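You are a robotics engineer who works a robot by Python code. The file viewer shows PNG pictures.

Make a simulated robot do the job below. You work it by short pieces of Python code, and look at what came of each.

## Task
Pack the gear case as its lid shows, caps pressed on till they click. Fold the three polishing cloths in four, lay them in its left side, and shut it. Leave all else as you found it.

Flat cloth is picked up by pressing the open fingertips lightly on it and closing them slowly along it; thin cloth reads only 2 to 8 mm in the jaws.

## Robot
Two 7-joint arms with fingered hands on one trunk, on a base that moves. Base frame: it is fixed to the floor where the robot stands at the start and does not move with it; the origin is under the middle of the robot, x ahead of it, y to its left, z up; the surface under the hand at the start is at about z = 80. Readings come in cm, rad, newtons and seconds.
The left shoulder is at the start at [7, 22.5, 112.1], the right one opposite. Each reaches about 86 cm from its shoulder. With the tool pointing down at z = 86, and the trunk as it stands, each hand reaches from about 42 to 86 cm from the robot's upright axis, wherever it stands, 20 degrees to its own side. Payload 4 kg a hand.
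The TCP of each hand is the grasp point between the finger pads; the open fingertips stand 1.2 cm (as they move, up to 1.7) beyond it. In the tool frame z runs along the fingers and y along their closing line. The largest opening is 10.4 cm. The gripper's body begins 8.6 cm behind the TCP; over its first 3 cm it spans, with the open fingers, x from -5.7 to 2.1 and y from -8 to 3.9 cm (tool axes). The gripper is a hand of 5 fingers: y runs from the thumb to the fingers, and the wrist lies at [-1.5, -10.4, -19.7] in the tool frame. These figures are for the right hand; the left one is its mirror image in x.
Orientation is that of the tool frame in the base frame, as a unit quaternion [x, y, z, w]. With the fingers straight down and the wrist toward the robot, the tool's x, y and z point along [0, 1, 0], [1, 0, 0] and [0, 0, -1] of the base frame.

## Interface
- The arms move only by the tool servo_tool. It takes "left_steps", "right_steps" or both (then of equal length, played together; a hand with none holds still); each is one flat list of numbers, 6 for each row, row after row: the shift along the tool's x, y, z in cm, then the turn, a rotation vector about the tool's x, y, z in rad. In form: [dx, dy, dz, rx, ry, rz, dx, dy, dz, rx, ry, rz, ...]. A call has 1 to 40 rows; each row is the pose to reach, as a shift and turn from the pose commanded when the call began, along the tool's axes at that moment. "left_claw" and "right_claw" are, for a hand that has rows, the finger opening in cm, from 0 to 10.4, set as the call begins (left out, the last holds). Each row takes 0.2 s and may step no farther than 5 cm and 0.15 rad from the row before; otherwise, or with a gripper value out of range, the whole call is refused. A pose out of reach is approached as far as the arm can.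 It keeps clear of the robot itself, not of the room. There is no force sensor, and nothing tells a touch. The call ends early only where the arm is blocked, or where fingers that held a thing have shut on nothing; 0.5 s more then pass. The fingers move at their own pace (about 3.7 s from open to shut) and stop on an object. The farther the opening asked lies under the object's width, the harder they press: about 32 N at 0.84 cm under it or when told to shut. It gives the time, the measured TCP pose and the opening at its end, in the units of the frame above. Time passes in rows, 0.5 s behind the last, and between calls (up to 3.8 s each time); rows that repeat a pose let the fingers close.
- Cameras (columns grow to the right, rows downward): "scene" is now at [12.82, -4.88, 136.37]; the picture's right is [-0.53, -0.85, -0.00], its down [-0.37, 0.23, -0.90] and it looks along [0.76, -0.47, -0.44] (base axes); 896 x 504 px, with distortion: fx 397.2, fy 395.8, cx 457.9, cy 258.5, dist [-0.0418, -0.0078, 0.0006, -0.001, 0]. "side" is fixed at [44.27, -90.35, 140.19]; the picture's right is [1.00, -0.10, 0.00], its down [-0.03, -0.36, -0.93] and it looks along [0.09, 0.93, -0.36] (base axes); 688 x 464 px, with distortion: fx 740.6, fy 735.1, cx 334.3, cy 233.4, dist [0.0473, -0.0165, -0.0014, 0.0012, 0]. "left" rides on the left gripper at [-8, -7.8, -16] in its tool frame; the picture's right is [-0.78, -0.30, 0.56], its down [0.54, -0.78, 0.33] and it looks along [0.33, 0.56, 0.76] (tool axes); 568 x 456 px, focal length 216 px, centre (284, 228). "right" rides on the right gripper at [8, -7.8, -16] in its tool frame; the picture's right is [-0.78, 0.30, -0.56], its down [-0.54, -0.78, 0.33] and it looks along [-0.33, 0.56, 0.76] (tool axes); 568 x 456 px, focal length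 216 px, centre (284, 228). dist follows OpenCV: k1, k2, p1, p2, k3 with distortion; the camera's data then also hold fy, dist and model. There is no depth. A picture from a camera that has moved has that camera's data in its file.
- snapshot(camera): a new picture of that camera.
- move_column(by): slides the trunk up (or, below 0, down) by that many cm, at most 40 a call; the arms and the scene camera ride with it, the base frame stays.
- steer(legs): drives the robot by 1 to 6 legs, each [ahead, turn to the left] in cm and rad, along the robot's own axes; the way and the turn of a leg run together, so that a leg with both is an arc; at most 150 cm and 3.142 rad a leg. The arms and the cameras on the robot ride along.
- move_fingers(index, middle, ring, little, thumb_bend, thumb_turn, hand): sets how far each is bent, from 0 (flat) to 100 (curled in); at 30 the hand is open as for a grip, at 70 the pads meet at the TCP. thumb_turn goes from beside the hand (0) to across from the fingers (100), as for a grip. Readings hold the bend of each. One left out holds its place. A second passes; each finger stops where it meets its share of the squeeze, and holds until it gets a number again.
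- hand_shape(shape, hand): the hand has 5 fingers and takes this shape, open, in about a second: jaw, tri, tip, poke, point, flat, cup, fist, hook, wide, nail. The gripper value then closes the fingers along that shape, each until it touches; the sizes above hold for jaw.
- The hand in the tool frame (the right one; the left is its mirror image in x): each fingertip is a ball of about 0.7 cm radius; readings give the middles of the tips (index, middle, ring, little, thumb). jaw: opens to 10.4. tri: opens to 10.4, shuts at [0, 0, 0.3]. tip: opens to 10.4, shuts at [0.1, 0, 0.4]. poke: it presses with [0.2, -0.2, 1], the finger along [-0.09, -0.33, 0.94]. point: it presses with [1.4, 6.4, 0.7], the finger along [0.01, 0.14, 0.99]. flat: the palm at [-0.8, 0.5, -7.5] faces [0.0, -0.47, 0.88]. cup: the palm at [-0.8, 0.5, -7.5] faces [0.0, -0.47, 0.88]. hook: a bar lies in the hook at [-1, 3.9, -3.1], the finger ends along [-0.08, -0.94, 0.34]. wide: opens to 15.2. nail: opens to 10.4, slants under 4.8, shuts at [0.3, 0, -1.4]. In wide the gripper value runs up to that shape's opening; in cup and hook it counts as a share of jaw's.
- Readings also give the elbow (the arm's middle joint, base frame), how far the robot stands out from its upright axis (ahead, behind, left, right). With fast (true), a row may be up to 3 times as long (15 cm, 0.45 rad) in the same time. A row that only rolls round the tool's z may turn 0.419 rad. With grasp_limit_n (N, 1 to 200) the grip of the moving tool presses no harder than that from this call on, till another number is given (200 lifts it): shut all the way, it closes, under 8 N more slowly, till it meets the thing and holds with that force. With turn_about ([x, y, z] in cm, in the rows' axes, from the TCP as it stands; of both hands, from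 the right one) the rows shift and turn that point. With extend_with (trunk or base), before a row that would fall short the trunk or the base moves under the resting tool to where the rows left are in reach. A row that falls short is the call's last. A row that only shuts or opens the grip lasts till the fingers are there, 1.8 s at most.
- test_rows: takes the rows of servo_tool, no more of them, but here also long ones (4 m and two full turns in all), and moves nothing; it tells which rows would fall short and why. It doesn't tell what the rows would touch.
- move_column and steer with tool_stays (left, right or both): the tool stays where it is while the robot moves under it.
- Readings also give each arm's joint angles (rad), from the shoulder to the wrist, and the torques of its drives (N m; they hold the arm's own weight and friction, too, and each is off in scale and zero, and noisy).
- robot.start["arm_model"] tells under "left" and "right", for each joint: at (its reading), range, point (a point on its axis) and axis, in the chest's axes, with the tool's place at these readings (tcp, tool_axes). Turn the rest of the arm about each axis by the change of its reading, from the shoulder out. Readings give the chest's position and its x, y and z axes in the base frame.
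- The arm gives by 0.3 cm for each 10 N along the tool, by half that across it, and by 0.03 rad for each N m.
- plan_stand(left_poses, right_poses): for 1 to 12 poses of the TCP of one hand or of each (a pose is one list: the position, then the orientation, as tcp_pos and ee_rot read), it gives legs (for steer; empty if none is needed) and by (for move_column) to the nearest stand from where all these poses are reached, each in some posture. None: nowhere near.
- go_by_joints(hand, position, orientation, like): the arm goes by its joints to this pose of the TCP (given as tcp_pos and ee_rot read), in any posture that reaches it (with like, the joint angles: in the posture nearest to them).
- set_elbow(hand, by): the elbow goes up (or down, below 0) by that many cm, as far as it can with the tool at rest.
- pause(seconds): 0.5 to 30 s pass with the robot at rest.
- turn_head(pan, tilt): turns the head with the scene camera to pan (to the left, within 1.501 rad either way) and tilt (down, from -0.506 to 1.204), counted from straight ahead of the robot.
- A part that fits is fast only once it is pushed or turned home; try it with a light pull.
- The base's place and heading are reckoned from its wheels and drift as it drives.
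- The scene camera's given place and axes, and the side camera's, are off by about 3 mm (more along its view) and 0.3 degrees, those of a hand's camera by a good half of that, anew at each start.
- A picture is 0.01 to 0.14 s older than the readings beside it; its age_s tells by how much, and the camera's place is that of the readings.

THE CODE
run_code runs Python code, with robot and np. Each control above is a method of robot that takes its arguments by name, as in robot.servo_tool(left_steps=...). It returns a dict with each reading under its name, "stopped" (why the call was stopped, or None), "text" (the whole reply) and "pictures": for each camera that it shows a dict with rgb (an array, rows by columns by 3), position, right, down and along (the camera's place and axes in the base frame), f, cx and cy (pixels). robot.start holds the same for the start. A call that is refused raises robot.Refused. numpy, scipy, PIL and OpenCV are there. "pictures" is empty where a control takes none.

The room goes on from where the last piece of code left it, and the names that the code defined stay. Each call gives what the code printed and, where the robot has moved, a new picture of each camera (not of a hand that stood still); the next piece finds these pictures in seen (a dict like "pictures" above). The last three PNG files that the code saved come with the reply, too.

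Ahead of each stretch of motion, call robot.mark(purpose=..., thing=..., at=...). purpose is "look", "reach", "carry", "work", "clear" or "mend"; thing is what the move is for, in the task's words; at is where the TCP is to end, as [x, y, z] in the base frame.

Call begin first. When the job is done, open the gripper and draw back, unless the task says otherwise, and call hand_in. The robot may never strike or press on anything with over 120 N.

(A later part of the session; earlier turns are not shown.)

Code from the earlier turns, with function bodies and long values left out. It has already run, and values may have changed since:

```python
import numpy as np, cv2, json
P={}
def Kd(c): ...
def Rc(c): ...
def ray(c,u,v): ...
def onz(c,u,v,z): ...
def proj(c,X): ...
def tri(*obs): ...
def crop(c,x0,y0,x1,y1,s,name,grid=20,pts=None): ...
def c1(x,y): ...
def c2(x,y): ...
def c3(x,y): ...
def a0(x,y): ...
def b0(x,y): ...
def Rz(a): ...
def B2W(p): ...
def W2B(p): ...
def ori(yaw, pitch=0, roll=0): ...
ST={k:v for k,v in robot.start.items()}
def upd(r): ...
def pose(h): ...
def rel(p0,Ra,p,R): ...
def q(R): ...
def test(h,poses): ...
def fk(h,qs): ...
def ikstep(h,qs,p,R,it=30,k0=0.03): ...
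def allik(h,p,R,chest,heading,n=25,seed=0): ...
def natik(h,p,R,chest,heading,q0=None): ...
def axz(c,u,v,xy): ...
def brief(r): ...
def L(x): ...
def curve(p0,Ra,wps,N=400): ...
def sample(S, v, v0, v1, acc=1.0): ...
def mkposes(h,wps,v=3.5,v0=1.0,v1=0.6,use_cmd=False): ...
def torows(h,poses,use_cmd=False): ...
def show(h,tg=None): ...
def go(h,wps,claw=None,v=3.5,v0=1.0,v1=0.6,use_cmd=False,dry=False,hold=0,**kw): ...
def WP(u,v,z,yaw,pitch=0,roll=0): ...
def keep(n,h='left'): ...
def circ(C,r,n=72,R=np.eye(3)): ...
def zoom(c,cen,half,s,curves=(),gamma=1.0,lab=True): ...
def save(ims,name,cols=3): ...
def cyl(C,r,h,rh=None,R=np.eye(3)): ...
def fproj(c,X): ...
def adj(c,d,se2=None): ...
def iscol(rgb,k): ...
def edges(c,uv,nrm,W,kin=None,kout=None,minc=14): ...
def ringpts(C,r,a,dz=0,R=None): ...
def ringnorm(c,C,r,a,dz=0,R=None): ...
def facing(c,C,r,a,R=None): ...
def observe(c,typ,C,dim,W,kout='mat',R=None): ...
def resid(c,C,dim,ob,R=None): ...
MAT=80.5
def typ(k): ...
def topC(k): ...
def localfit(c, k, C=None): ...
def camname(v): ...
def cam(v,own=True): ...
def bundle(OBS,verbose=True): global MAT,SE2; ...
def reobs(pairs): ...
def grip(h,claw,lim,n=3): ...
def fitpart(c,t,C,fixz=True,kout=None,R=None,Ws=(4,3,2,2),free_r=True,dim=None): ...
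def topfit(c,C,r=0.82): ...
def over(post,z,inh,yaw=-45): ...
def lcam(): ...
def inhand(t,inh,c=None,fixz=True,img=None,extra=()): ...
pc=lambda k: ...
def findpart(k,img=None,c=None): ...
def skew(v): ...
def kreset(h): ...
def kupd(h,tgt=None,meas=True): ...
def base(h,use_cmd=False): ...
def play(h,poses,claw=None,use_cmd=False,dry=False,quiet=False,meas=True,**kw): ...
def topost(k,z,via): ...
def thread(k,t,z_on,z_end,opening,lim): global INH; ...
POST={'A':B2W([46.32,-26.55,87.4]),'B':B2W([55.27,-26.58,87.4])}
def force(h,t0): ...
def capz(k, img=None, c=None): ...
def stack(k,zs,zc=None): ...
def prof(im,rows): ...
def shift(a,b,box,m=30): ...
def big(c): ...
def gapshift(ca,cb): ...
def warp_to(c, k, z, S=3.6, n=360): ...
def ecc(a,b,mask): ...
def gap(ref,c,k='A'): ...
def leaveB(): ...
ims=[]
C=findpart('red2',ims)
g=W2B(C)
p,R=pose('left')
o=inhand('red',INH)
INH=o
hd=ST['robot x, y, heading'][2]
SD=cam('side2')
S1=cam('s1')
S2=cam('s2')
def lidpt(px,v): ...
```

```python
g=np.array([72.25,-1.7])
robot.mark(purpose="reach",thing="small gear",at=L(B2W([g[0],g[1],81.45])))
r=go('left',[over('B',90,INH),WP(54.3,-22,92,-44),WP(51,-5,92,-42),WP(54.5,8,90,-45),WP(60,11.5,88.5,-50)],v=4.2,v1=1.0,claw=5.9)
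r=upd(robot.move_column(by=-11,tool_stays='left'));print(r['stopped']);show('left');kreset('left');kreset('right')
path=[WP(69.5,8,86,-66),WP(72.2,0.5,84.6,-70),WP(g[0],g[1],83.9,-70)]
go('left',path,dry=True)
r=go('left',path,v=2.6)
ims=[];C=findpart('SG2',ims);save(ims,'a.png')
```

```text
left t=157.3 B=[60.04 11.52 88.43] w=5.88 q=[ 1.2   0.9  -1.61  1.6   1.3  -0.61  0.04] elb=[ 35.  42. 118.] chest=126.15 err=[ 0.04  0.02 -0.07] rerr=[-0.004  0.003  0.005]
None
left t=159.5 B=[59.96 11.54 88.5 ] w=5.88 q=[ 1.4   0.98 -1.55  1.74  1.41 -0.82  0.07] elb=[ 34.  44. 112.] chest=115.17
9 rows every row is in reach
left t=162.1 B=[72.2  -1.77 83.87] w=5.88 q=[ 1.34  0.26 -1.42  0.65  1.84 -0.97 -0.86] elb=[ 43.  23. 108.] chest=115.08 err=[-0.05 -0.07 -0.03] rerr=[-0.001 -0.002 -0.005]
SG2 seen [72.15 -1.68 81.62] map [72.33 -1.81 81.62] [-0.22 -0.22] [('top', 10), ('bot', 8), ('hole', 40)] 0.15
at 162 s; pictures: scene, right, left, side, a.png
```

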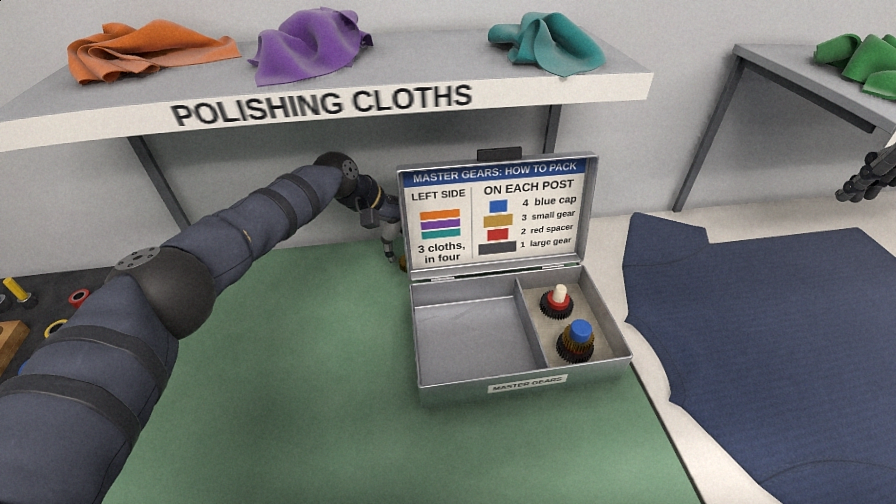

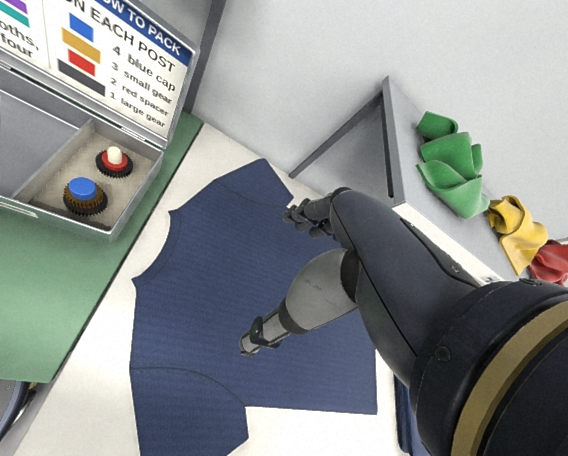

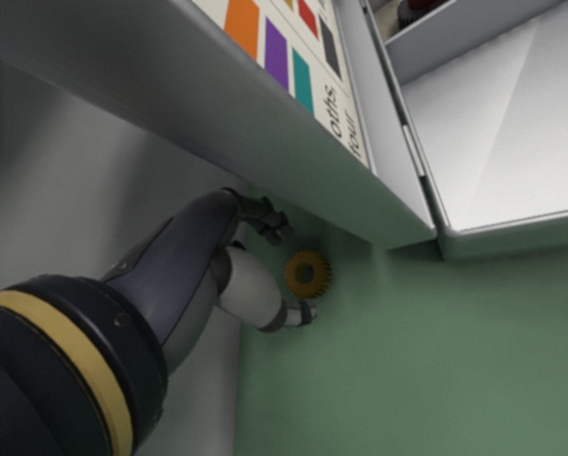

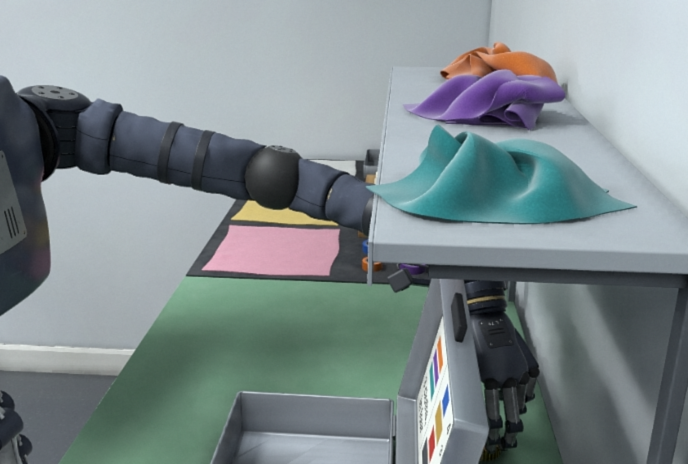

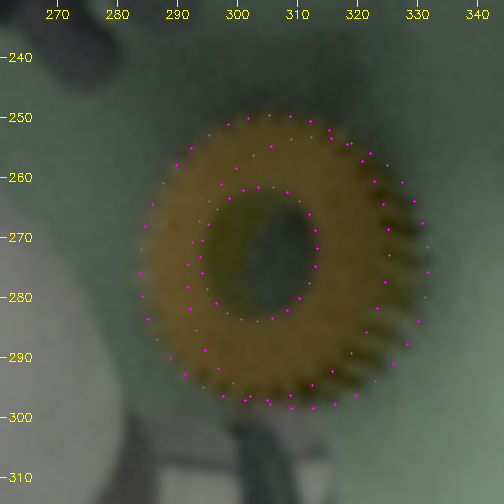

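```python
g=W2B(C)
r=go('left',[WP(g[0],g[1],81.45,-70)],v=1.0,v0=0.8,v1=0.4)
r=grip('left',0,12,1);kupd('left')
p,R=pose('left');ims=[];INH=inhand('SG',R.T@(np.r_[p[:2],MAT+1.53]-p),img=ims)
assert 3.3<ST['left_gripper_width']<4.7 and np.linalg.norm(INH[:2])<0.4
robot.mark(purpose="carry",thing="small gear",at=L(over('B',86.3,INH)[0]))
path=topost('B',89.6,[WP(72.2,-0.5,83.5,-70),WP(69.5,8.5,86,-66),WP(60,12,89,-52),WP(53,7,91,-46),WP(51,-5,92.3,-45),WP(53.3,-16,92.3,-45)])
go('left',path,dry=True)
r=go('left',path,v=4,v1=0.4)
INH=inhand('SG',INH,img=ims,extra=pc('B')+[circ(np.r_[POST['B'][:2],84.8],1.9,40),circ(np.r_[POST['B'][:2],83.8],2.83,40)]);save(ims,'a.png')
```

```text
left t=163.0 B=[72.15 -1.77 81.39] w=5.88 q=[ 1.3   0.24 -1.4   0.59  1.84 -0.96 -0.92] elb=[ 42.  22. 107.] chest=115.08 err=[-0.   -0.09 -0.06] rerr=[-0.001 -0.002 -0.005]
left t=164.7 B=[72.15 -1.75 81.4 ] w=3.81 q=[ 1.3   0.24 -1.4   0.59  1.84 -0.95 -0.92] elb=[ 42.  22. 107.] chest=115.08
None [[-0.88, 2.6, 0.38], [0.93, 2.66, 0.41], [2.5, -0.66, -6.01], [3.59, -0.75, -6.73], [-0.02, -2.81, 0.29]]
SG in tool [ 0.01 -0.03 -0.21] B [72.15 -1.72 81.61] [-0.3  -0.15] [('top', 14), ('bot', 6), ('hole', 37)] 0.23
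22 rows every row is in reach
left t=169.5 B=[ 55.37 -26.61  89.46] w=3.81 q=[ 1.43 -0.06 -1.56  1.18  1.02 -1.03  0.74] elb=[ 42.  12. 111.] chest=115.13 err=[ 0.03 -0.01 -0.14] rerr=[ 0.006  0.001 -0.001]
SG in tool [ 0.03 -0.01 -0.21] B [ 55.38 -26.58  89.67] [-0.36  0.44] [('top', 13), ('bot', 8), ('hole', 35)] 0.23
at 169 s; pictures: scene, left, side, a.png
```

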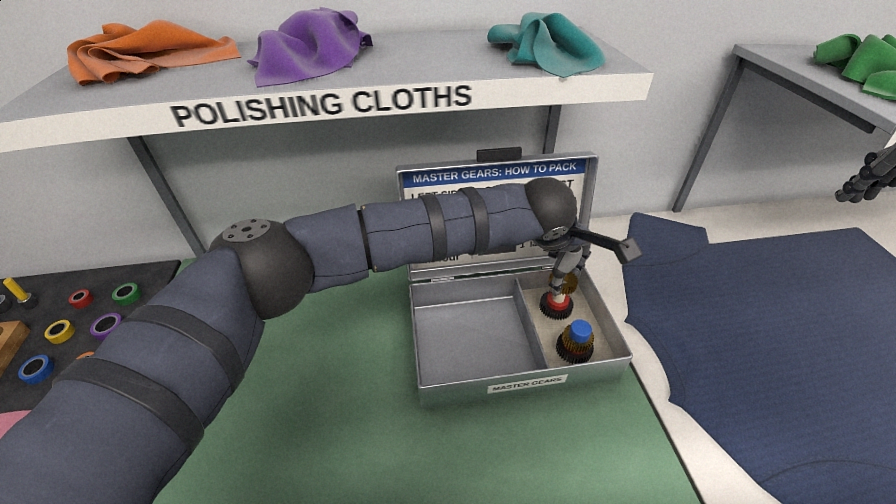

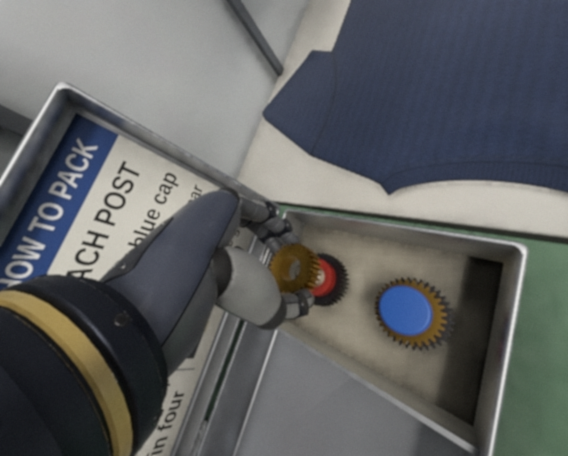

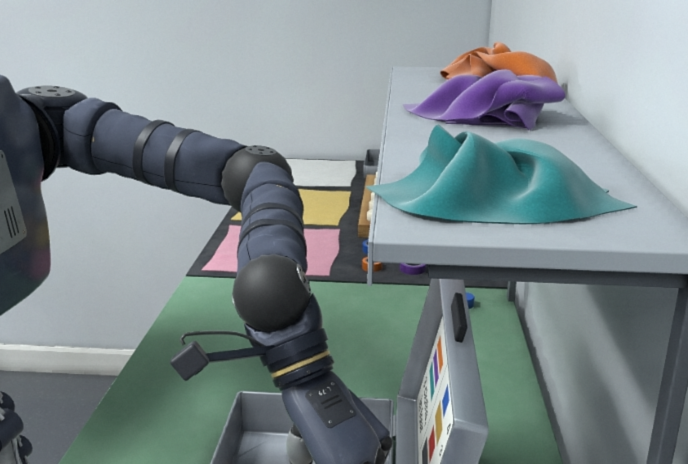

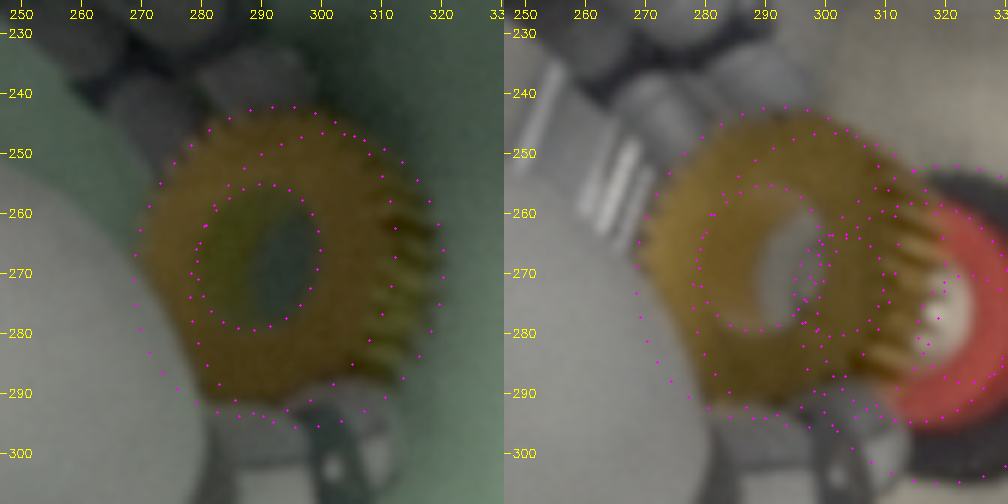

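```python
ok=thread('B','SG',87.8,86.3,5.8,12)
if ok:
    cSG=lcam()
    g=W2B(topC('cap2'))
    robot.mark(purpose="reach",thing="blue cap",at=L(B2W([g[0],g[1],81.55])))
    path=leaveB()+[WP(57,22,89.5,-14),WP(69.5,36.5,86.5,2),WP(g[0],g[1],84.2,5)]
    go('left',path,dry=True)
    r=go('left',path,v=4.2,claw=5.0)
    ims=[];C=findpart('cap2',ims);save(ims,'b.png')
```

```text
left t=170.6 B=[ 55.43 -26.61  87.78] w=3.84 q=[ 1.4  -0.06 -1.57  1.18  0.99 -1.    0.75] elb=[ 42.  12. 110.] chest=115.13 err=[ 0.12 -0.01 -0.02] rerr=[-0.001  0.002  0.001]
SG in tool [ 0.02  0.   -0.21] B [ 55.44 -26.6   87.99] [-0.38  0.47] [('top', 15), ('bot', 10), ('hole', 24)] 0.41
left t=171.4 B=[ 55.4  -26.59  86.33] w=3.84 q=[ 1.39 -0.06 -1.61  1.17  0.98 -0.97  0.77] elb=[ 42.  12. 109.] chest=115.13 err=[0.1  0.01 0.03] rerr=[-0.003  0.001 -0.001]
SG in tool [-0.04 -0.03 -0.21] B [ 55.35 -26.6   86.54] [-0.22 -0.32] [('top', 16), ('bot', 8), ('hole', 30)] 0.21
left t=172.9 B=[ 55.3  -26.6   86.32] w=5.81 q=[ 1.39 -0.06 -1.61  1.16  0.98 -0.97  0.76] elb=[ 42.  12. 109.] chest=115.13
None [[-0.93, 3.58, 0.37], [0.89, 3.57, 0.39], [2.56, -0.7, -5.71], [3.69, -0.72, -6.34], [-0.01, -3.74, 0.29]]
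26 rows every row is in reach
left t=177.9 B=[73.31 38.91 84.17] w=5.03 q=[ 1.34  1.02 -1.55  1.11  1.25 -0.76  0.48] elb=[ 33.  45. 111.] chest=115.08 err=[-0.04  0.01 -0.03] rerr=[ 0.002  0.003 -0.002]
cap2 seen [73.16 38.98 81.79] map [73.35 38.9  81.79] [-0.35 -0.3 ] [('top', 13), ('bot', 16)] 0.1
at 178 s; pictures: scene, left, side, a.png, b.png
```

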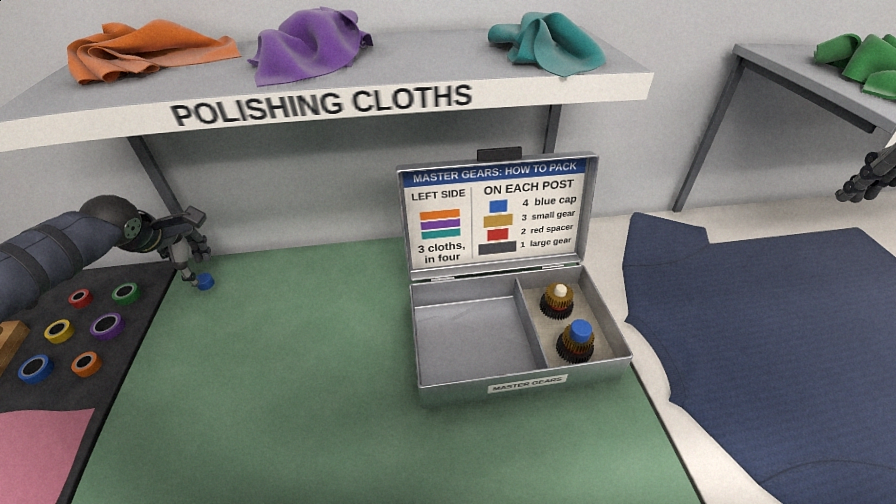

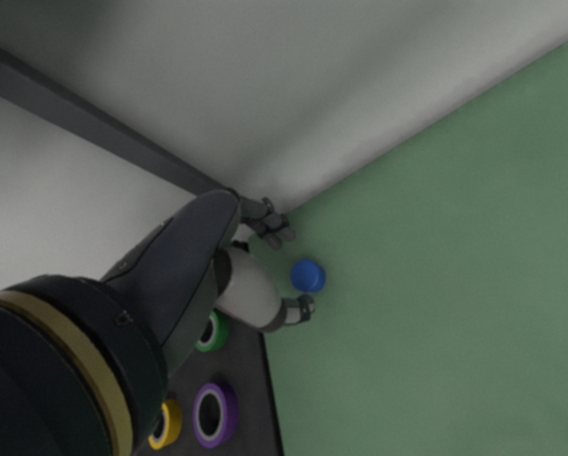

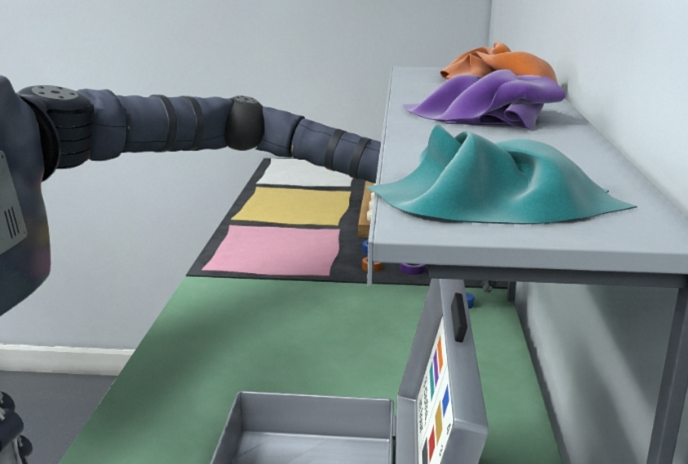

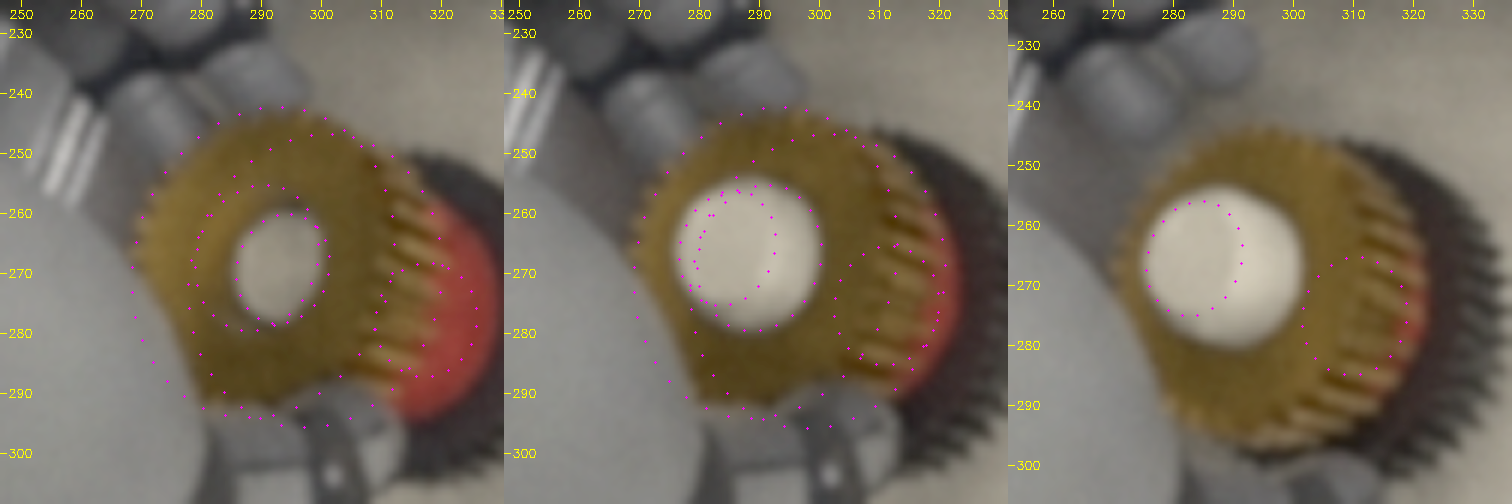

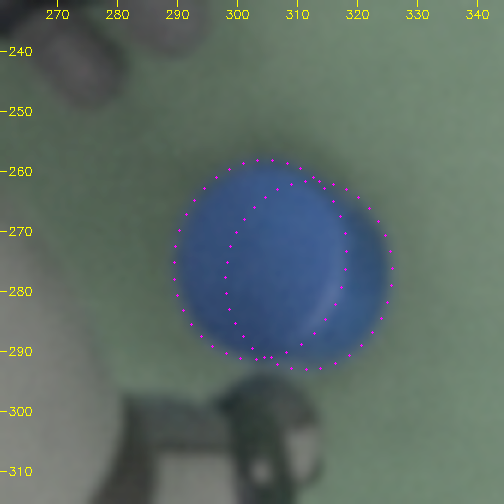

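```python
POST['B']=B2W([55.36,-26.6,87.4])
g=W2B(C)
r=go('left',[WP(g[0],g[1],81.5,5)],v=1.0,v0=0.8,v1=0.4)
r=grip('left',0,25,1);kupd('left')
p,R=pose('left');ims=[];INH=inhand('cap',R.T@(np.r_[p[:2],MAT+1.7]-p),img=ims)
assert 1.8<ST['left_gripper_width']<3.4 and np.linalg.norm(INH[:2])<0.5
robot.mark(purpose="carry",thing="blue cap",at=L(over('B',87.8,INH)[0]))
r=go('left',topost('B',89.5,[WP(72.6,38.5,84,5),WP(60,26,88.5,-11),WP(51.3,-1,92,-34),WP(53.3,-16,92.3,-43)]),v=4.2,v1=0.4)
INH=inhand('cap',INH,img=ims,extra=pc('B')+stack('B',86.35));save(ims,'a.png');T0=np.array(ST['left_joint torques'])
```

```text
left t=179.2 B=[73.13 39.06 81.51] w=5.03 q=[ 1.3   1.   -1.59  1.08  1.25 -0.69  0.5 ] elb=[ 33.  45. 110.] chest=115.11 err=[-0.03  0.07  0.01] rerr=[ 0.004  0.002 -0.002]
left t=181.1 B=[73.14 39.04 81.52] w=2.41 q=[ 1.3   1.   -1.59  1.08  1.25 -0.69  0.5 ] elb=[ 33.  45. 110.] chest=115.11
None [[-0.98, 1.92, 0.44], [0.85, 2.01, 0.24], [2.56, -0.72, -5.98], [3.56, -0.69, -6.71], [0.05, -2.01, 0.34]]
cap in tool [-0.06  0.19 -0.26] B [73.33 38.99 81.78] [-0.27 -0.3 ] [('top', 20), ('bot', 13)] 0.19
left t=186.2 B=[ 55.2  -26.42  89.51] w=2.24 q=[ 1.43 -0.05 -1.57  1.2   1.01 -1.03  0.76] elb=[ 42.  12. 111.] chest=115.18 err=[-0.08  0.01  0.01] rerr=[0.    0.    0.003]
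cap in tool [ 0.01  0.14 -0.26] B [ 55.3  -26.51  89.77] [-0.37 -0.3 ] [('top', 21), ('bot', 10)] 0.12
at 186 s; pictures: scene, left, side, a.png
```

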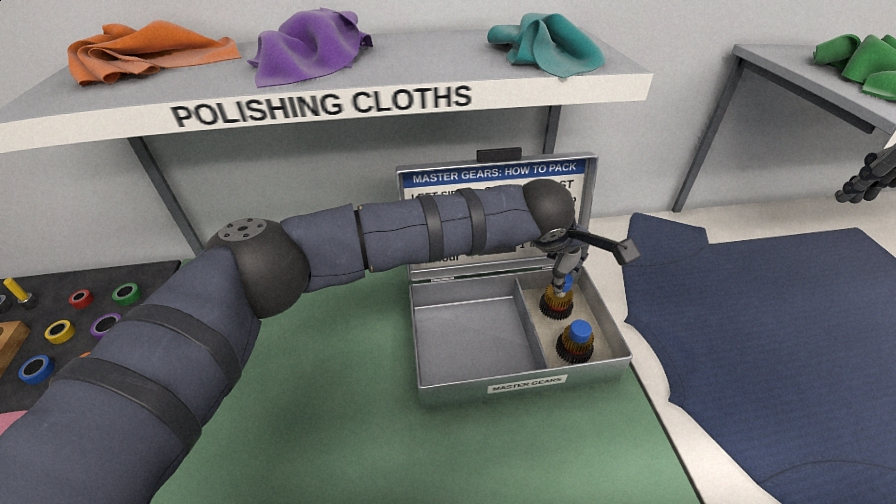

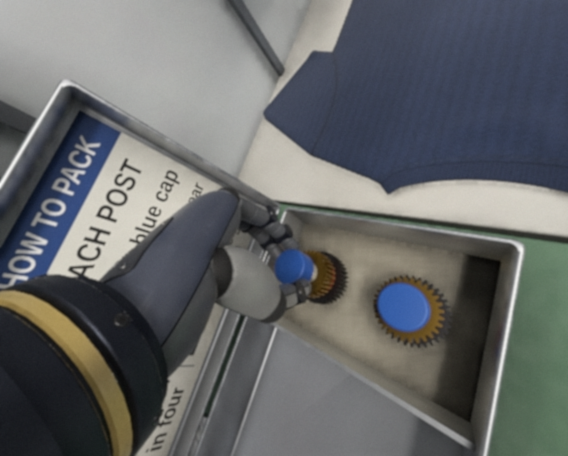

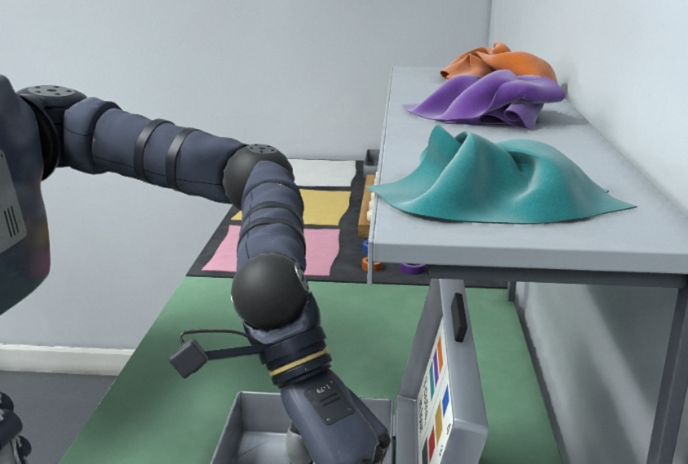

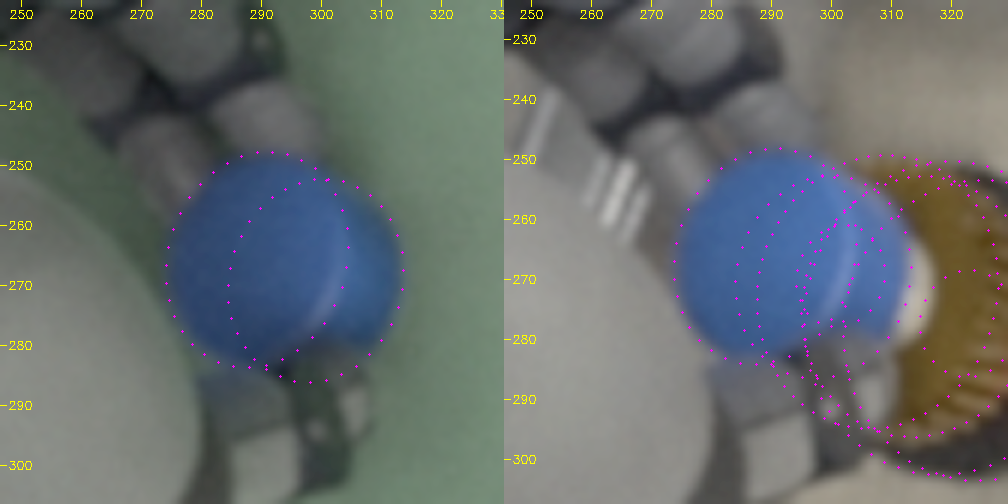

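```python
robot.mark(purpose="work",thing="blue cap",at=L(over('B',87.7,INH)[0]))
ps=mkposes('left',[over('B',89.1,INH),over('B',88.0,INH)],v=0.4,v0=0.4,v1=0.35)+[over('B',z,INH) for z in (87.65,87.3,86.9,86.5,86.15)]
r=play('left',ps,meas=False);force('left',T0);print(r['left_fingertips'])
r=go('left',[over('B',87.6,INH)],v=0.5,v0=0.5,v1=0.2,meas=False);force('left',T0)
ca=lcam();ims=[];capz('B',ims,ca);inhand('cap',INH,c=ca);ims.append(warp_to(ca,'B',86.4));save(ims,'a.png')
```

```text
left t=188.4 B=[ 55.34 -26.6   87.3 ] w=2.31 q=[ 1.4  -0.06 -1.6   1.17  0.98 -0.98  0.77] elb=[ 42.  12. 110.] chest=115.17 err=[ 0.09 -0.09  1.15] rerr=[-0.008 -0.011  0.003]
force on hand [ 4.  -0.8 18. ] dtau [-10.48  -0.27  -6.87   0.58   1.38  -1.62  -0.18]
[[-0.7, 1.82, 0.3], [0.99, 1.83, 0.29], [2.47, -0.46, -6.57], [3.66, -0.64, -6.99], [-0.07, -1.91, 0.3]]
left t=189.5 B=[ 55.3  -26.56  87.53] w=2.28 q=[ 1.41 -0.06 -1.59  1.18  0.99 -1.    0.77] elb=[ 42.  12. 110.] chest=115.14 err=[ 0.05 -0.05 -0.07] rerr=[-0.001 -0.003  0.005]
force on hand [ 5.2 -2.6 -3.3] dtau [ 0.3  -1.49  0.4   1.89  0.48 -0.23 -0.02]
cap top [ 55.36 -26.59  88.07] [('top', 21), ('bot', 11)] 0.15
cap in tool [ 0.15  0.19 -0.26] B [ 55.55 -26.59  87.79] [ 0.17 -0.3 ] [('top', 21), ('bot', 11)] 0.14
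at 189 s; pictures: scene, left, side, a.png
```

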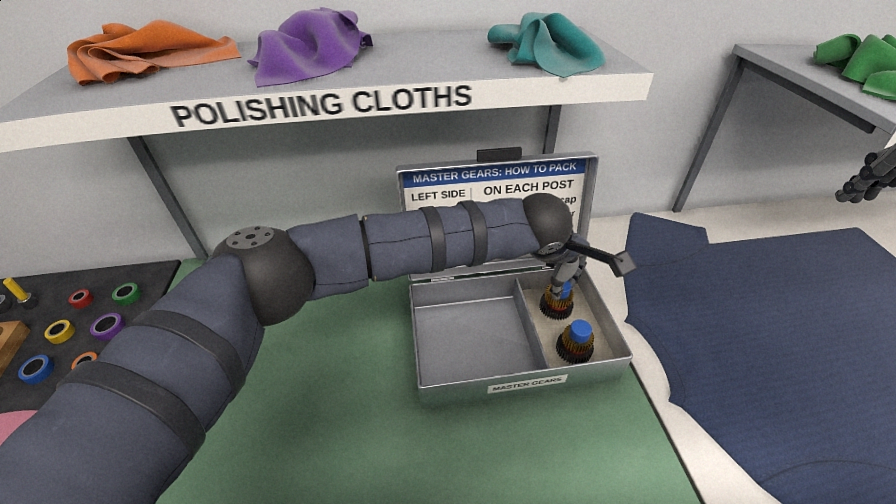

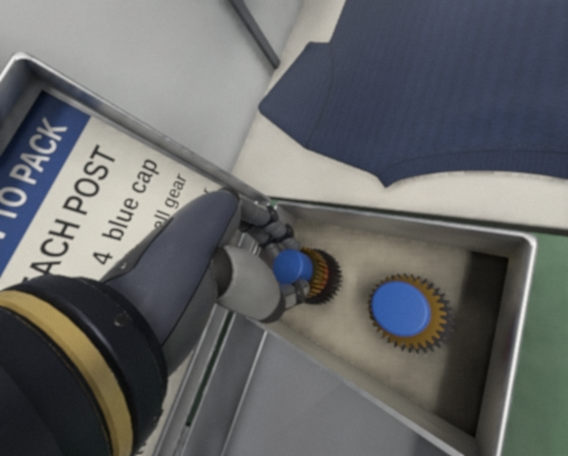

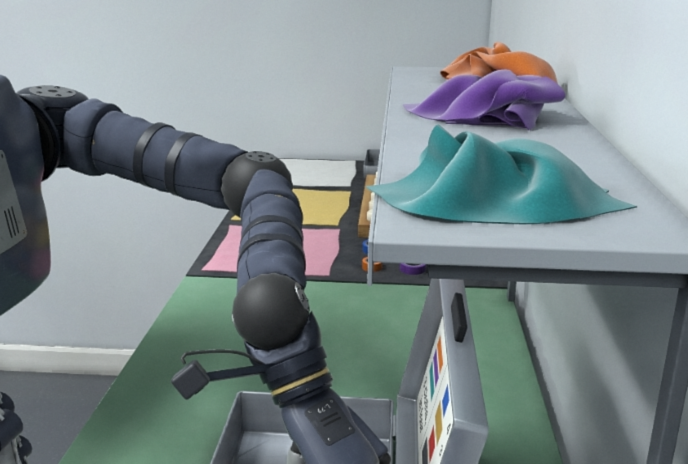

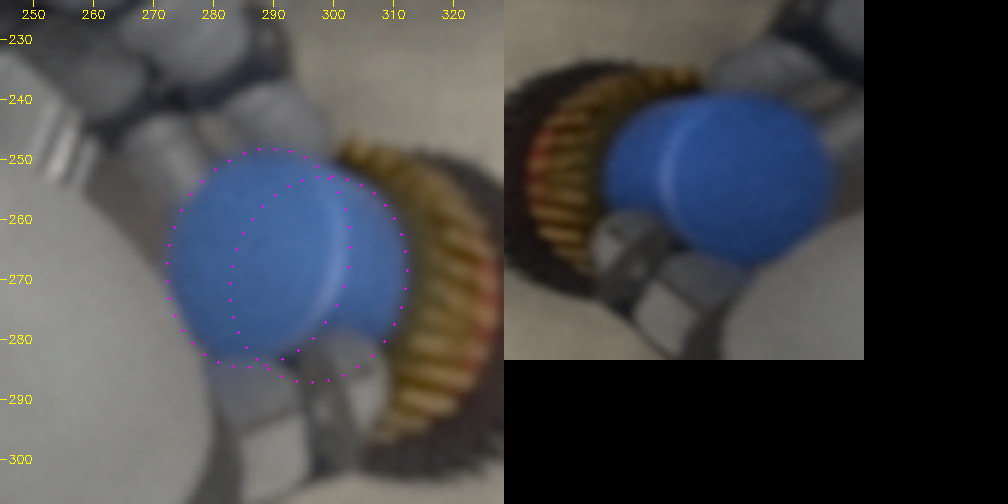

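```python
T1=np.array(ST['left_joint torques'])
r=go('left',[over('B',87.71,INH)],v=0.06,v0=0.06,v1=0.06,meas=False);force('left',T1);force('left',T0)
cb=lcam();w=gap(ca,cb,'B');o=gapshift(ca,cb)
```

```text
left t=189.9 B=[ 55.3  -26.56  87.55] w=2.24 q=[ 1.41 -0.06 -1.59  1.18  0.99 -1.    0.77] elb=[ 42.  12. 110.] chest=115.15 err=[ 0.05 -0.05 -0.16] rerr=[-0.001 -0.003  0.003]
force on hand [ 1.3 -2.4 -3.2] dtau [1.2  0.6  0.61 0.46 0.09 0.17 0.03]
force on hand [ 6.5 -5.  -6.5] dtau [ 1.5  -0.89  1.01  2.35  0.57 -0.06  0.01]
cap [ 0.008 -0.01 ] gear [-0.005  0.012] radial 0.004
{'capL': (0.12, 0.12, 0.994), 'capR': (0.12, 0.0, 0.998), 'teeth': (0.12, 0.12, 0.99), 'LG': (0.0, 0.12, 0.998)}
at 190 s; pictures: scene, side
```

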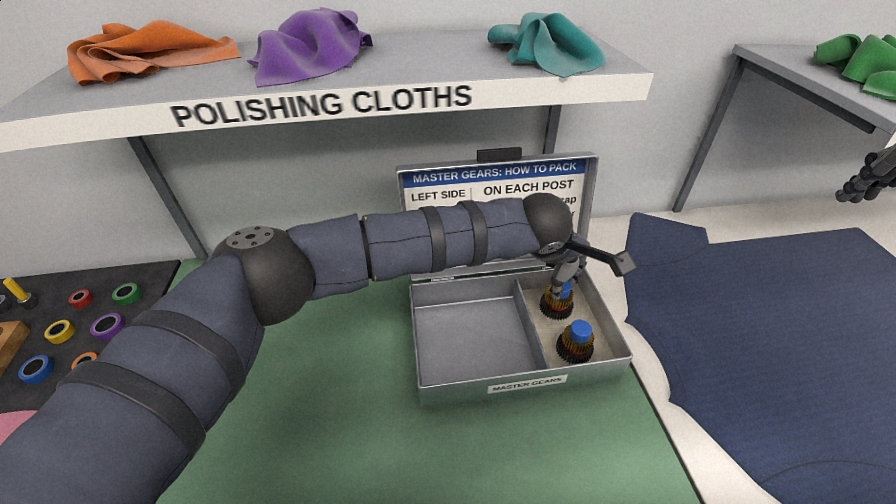

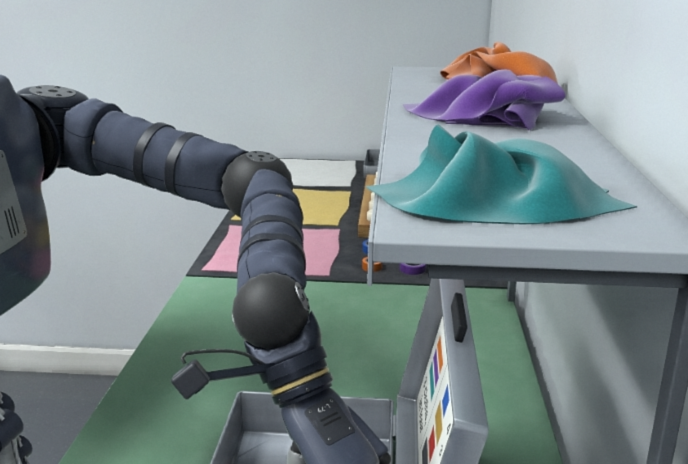

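```python
robot.mark(purpose="clear",thing="blue cap",at=L(over('B',91,INH)[0]))
r=go('left',[over('B',87.45,INH)],v=0.3,v0=0.3,v1=0.3,meas=False)
r=grip('left',4.6,10,1);kupd('left');w=gap(ca,lcam(),'B')
crop(P['s9'],470,80,610,175,8,'a.png',10)
crop(P['side2'],360,30,650,240,4,'b.png',20)
crop(P['s9'],100,75,400,185,5,'c.png',20)
```

```text
left t=190.5 B=[ 55.3  -26.55  87.51] w=2.24 q=[ 1.41 -0.06 -1.59  1.18  0.99 -0.99  0.77] elb=[ 42.  12. 110.] chest=115.16 err=[ 0.05 -0.04  0.06] rerr=[-0.001 -0.003  0.003]
left t=192.0 B=[ 55.19 -26.57  87.43] w=4.62 q=[ 1.41 -0.06 -1.59  1.18  0.99 -0.99  0.77] elb=[ 42.  12. 110.] chest=115.16
None [[-0.76, 3.03, 0.47], [0.92, 3.04, 0.44], [2.46, -0.56, -5.73], [3.61, -0.75, -6.28], [0.07, -3.11, 0.3]]
cap [-0.018 -0.035] gear [-0.038 -0.   ] radial 0.007
at 192 s; pictures: scene, left, side, a.png, b.png, c.png
```

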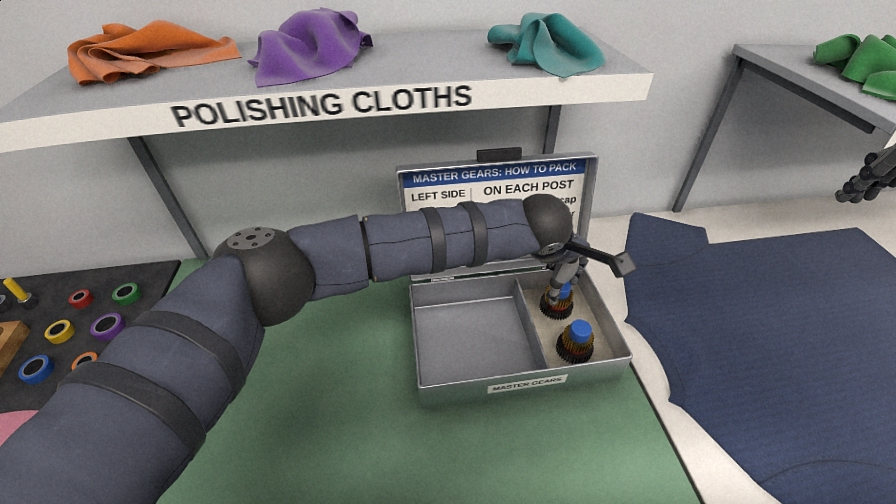

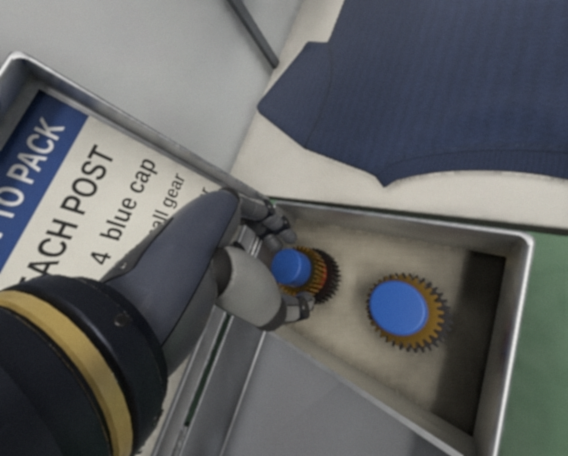

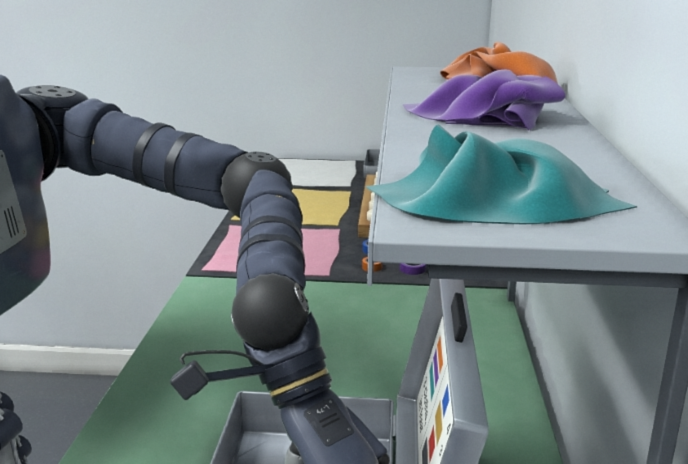

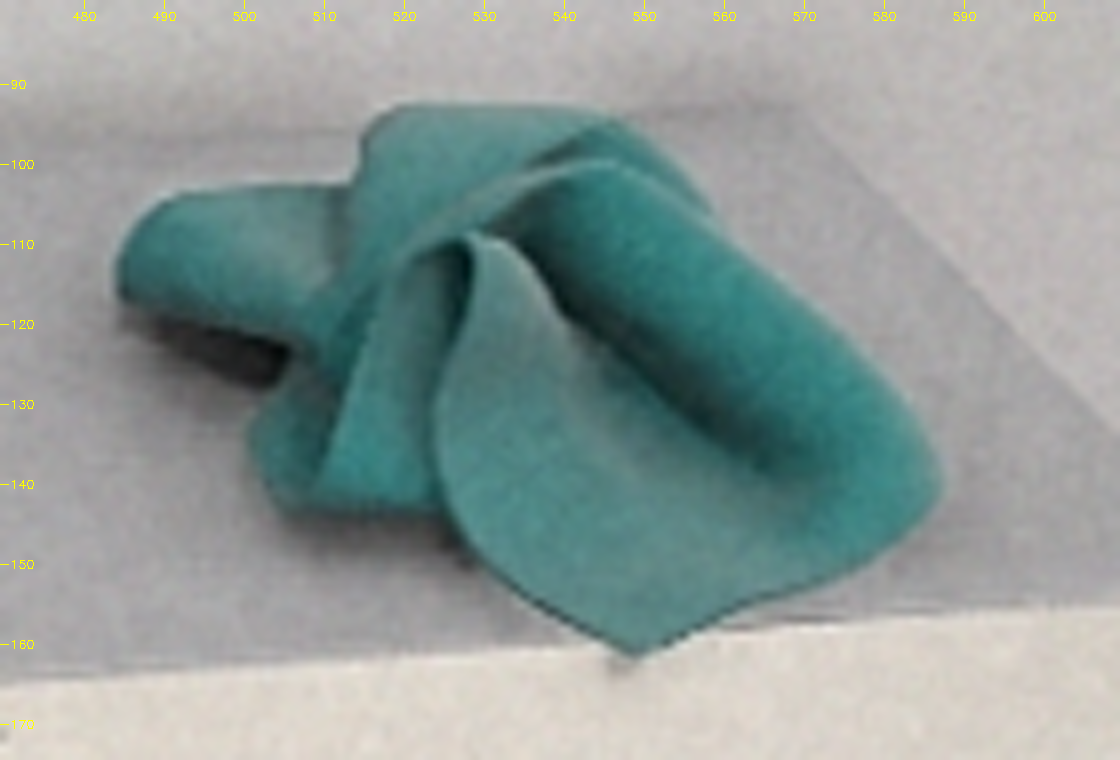

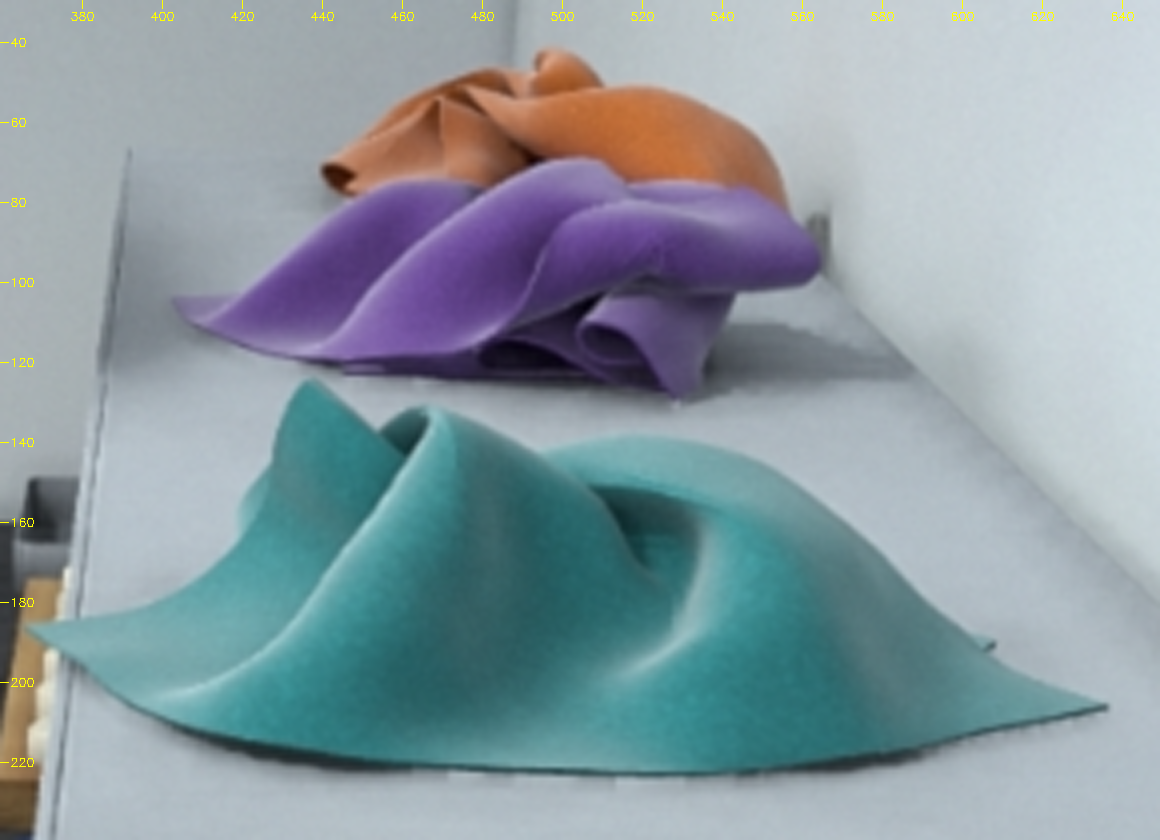

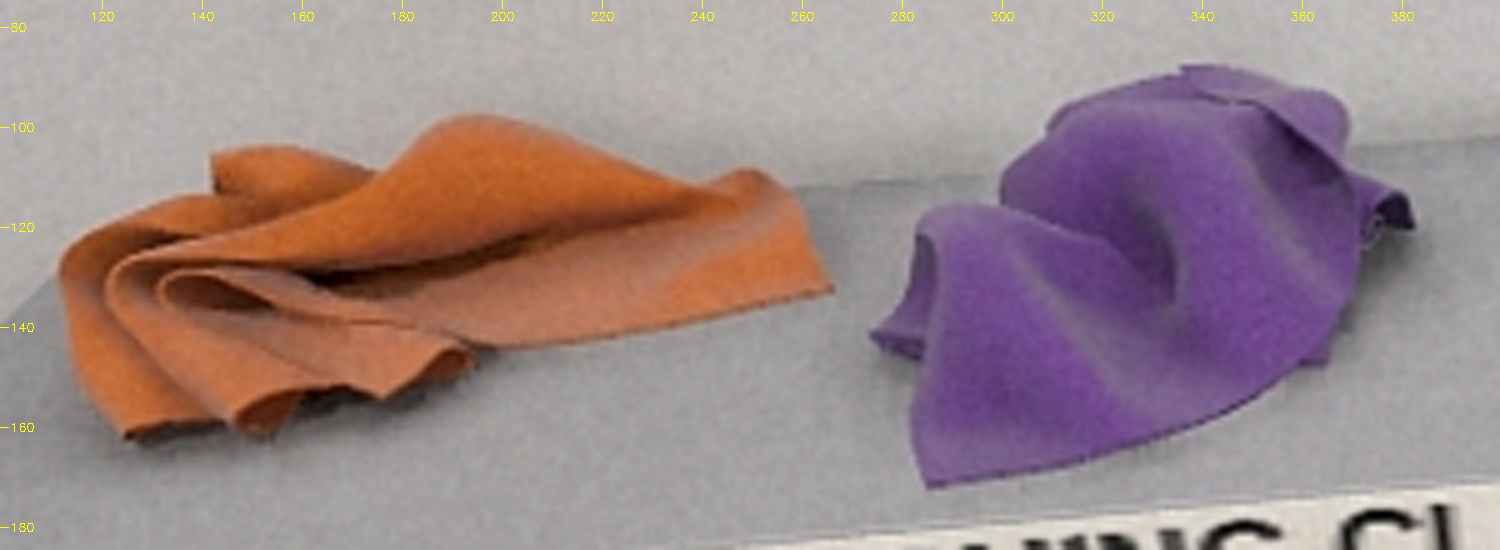

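```python
S9=cam('s9');SD=cam('side2')
def T(*o):
    X,e=tri(*o);print(W2B(X).round(2),e);return W2B(X)
T((S9,548.8,161.3),(SD,366.2,186.3))
E=[W2B(onz(SD,360+x/4-.5,30+y/4-.5,z)).round(1) for x,y,z in [(27,627,122),(130,702,121.9),(230,742,121.6),(420,767,121.3),(650,773,121.2),(880,755,121.4),(1108,707,121.5)]]
print(E,np.linalg.norm(np.diff(E,axis=0),axis=1).sum())
print('purple front');T((S9,284.5,171.7),(SD,402.5,104))
print('purple back right');T((S9,382.5,119.5),(SD,530,129))
print('orange right',W2B(onz(S9,266,132.3,121.3)).round(1),'orange left',W2B(onz(S9,124.5,162,121.3)).round(1),W2B(onz(S9,176,154,121.3)).round(1))
crop(P['l2'],240,30,350,130,8,'a.png',10)
crop(P['l0'],240,115,390,310,5,'b.png',20)
```

```text
[ 57.96 -21.74 121.19] [0.03, 0.03]
[array([ 58.1, -24.2, 122. ]), array([ 60.2, -28.3, 121.9]), array([ 62.1, -29.5, 121.6]), array([ 65.5, -29.7, 121.3]), array([ 69.6, -29.4, 121.2]), array([ 73.8, -28.6, 121.4]), array([ 78.6, -25.9, 121.5])] 24.194363114975104
purple front
[ 60.93  12.88 121.22] [0.03, 0.03]
purple back right
[ 7.4710e+01 -3.0000e-02  1.2129e+02] [0.03, 0.03]
orange right [ 73.2  17.6 121.3] orange left [ 67.8  36.1 121.3] [ 68.7  29.2 121.3]
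at 192 s; pictures: a.png, b.png
```

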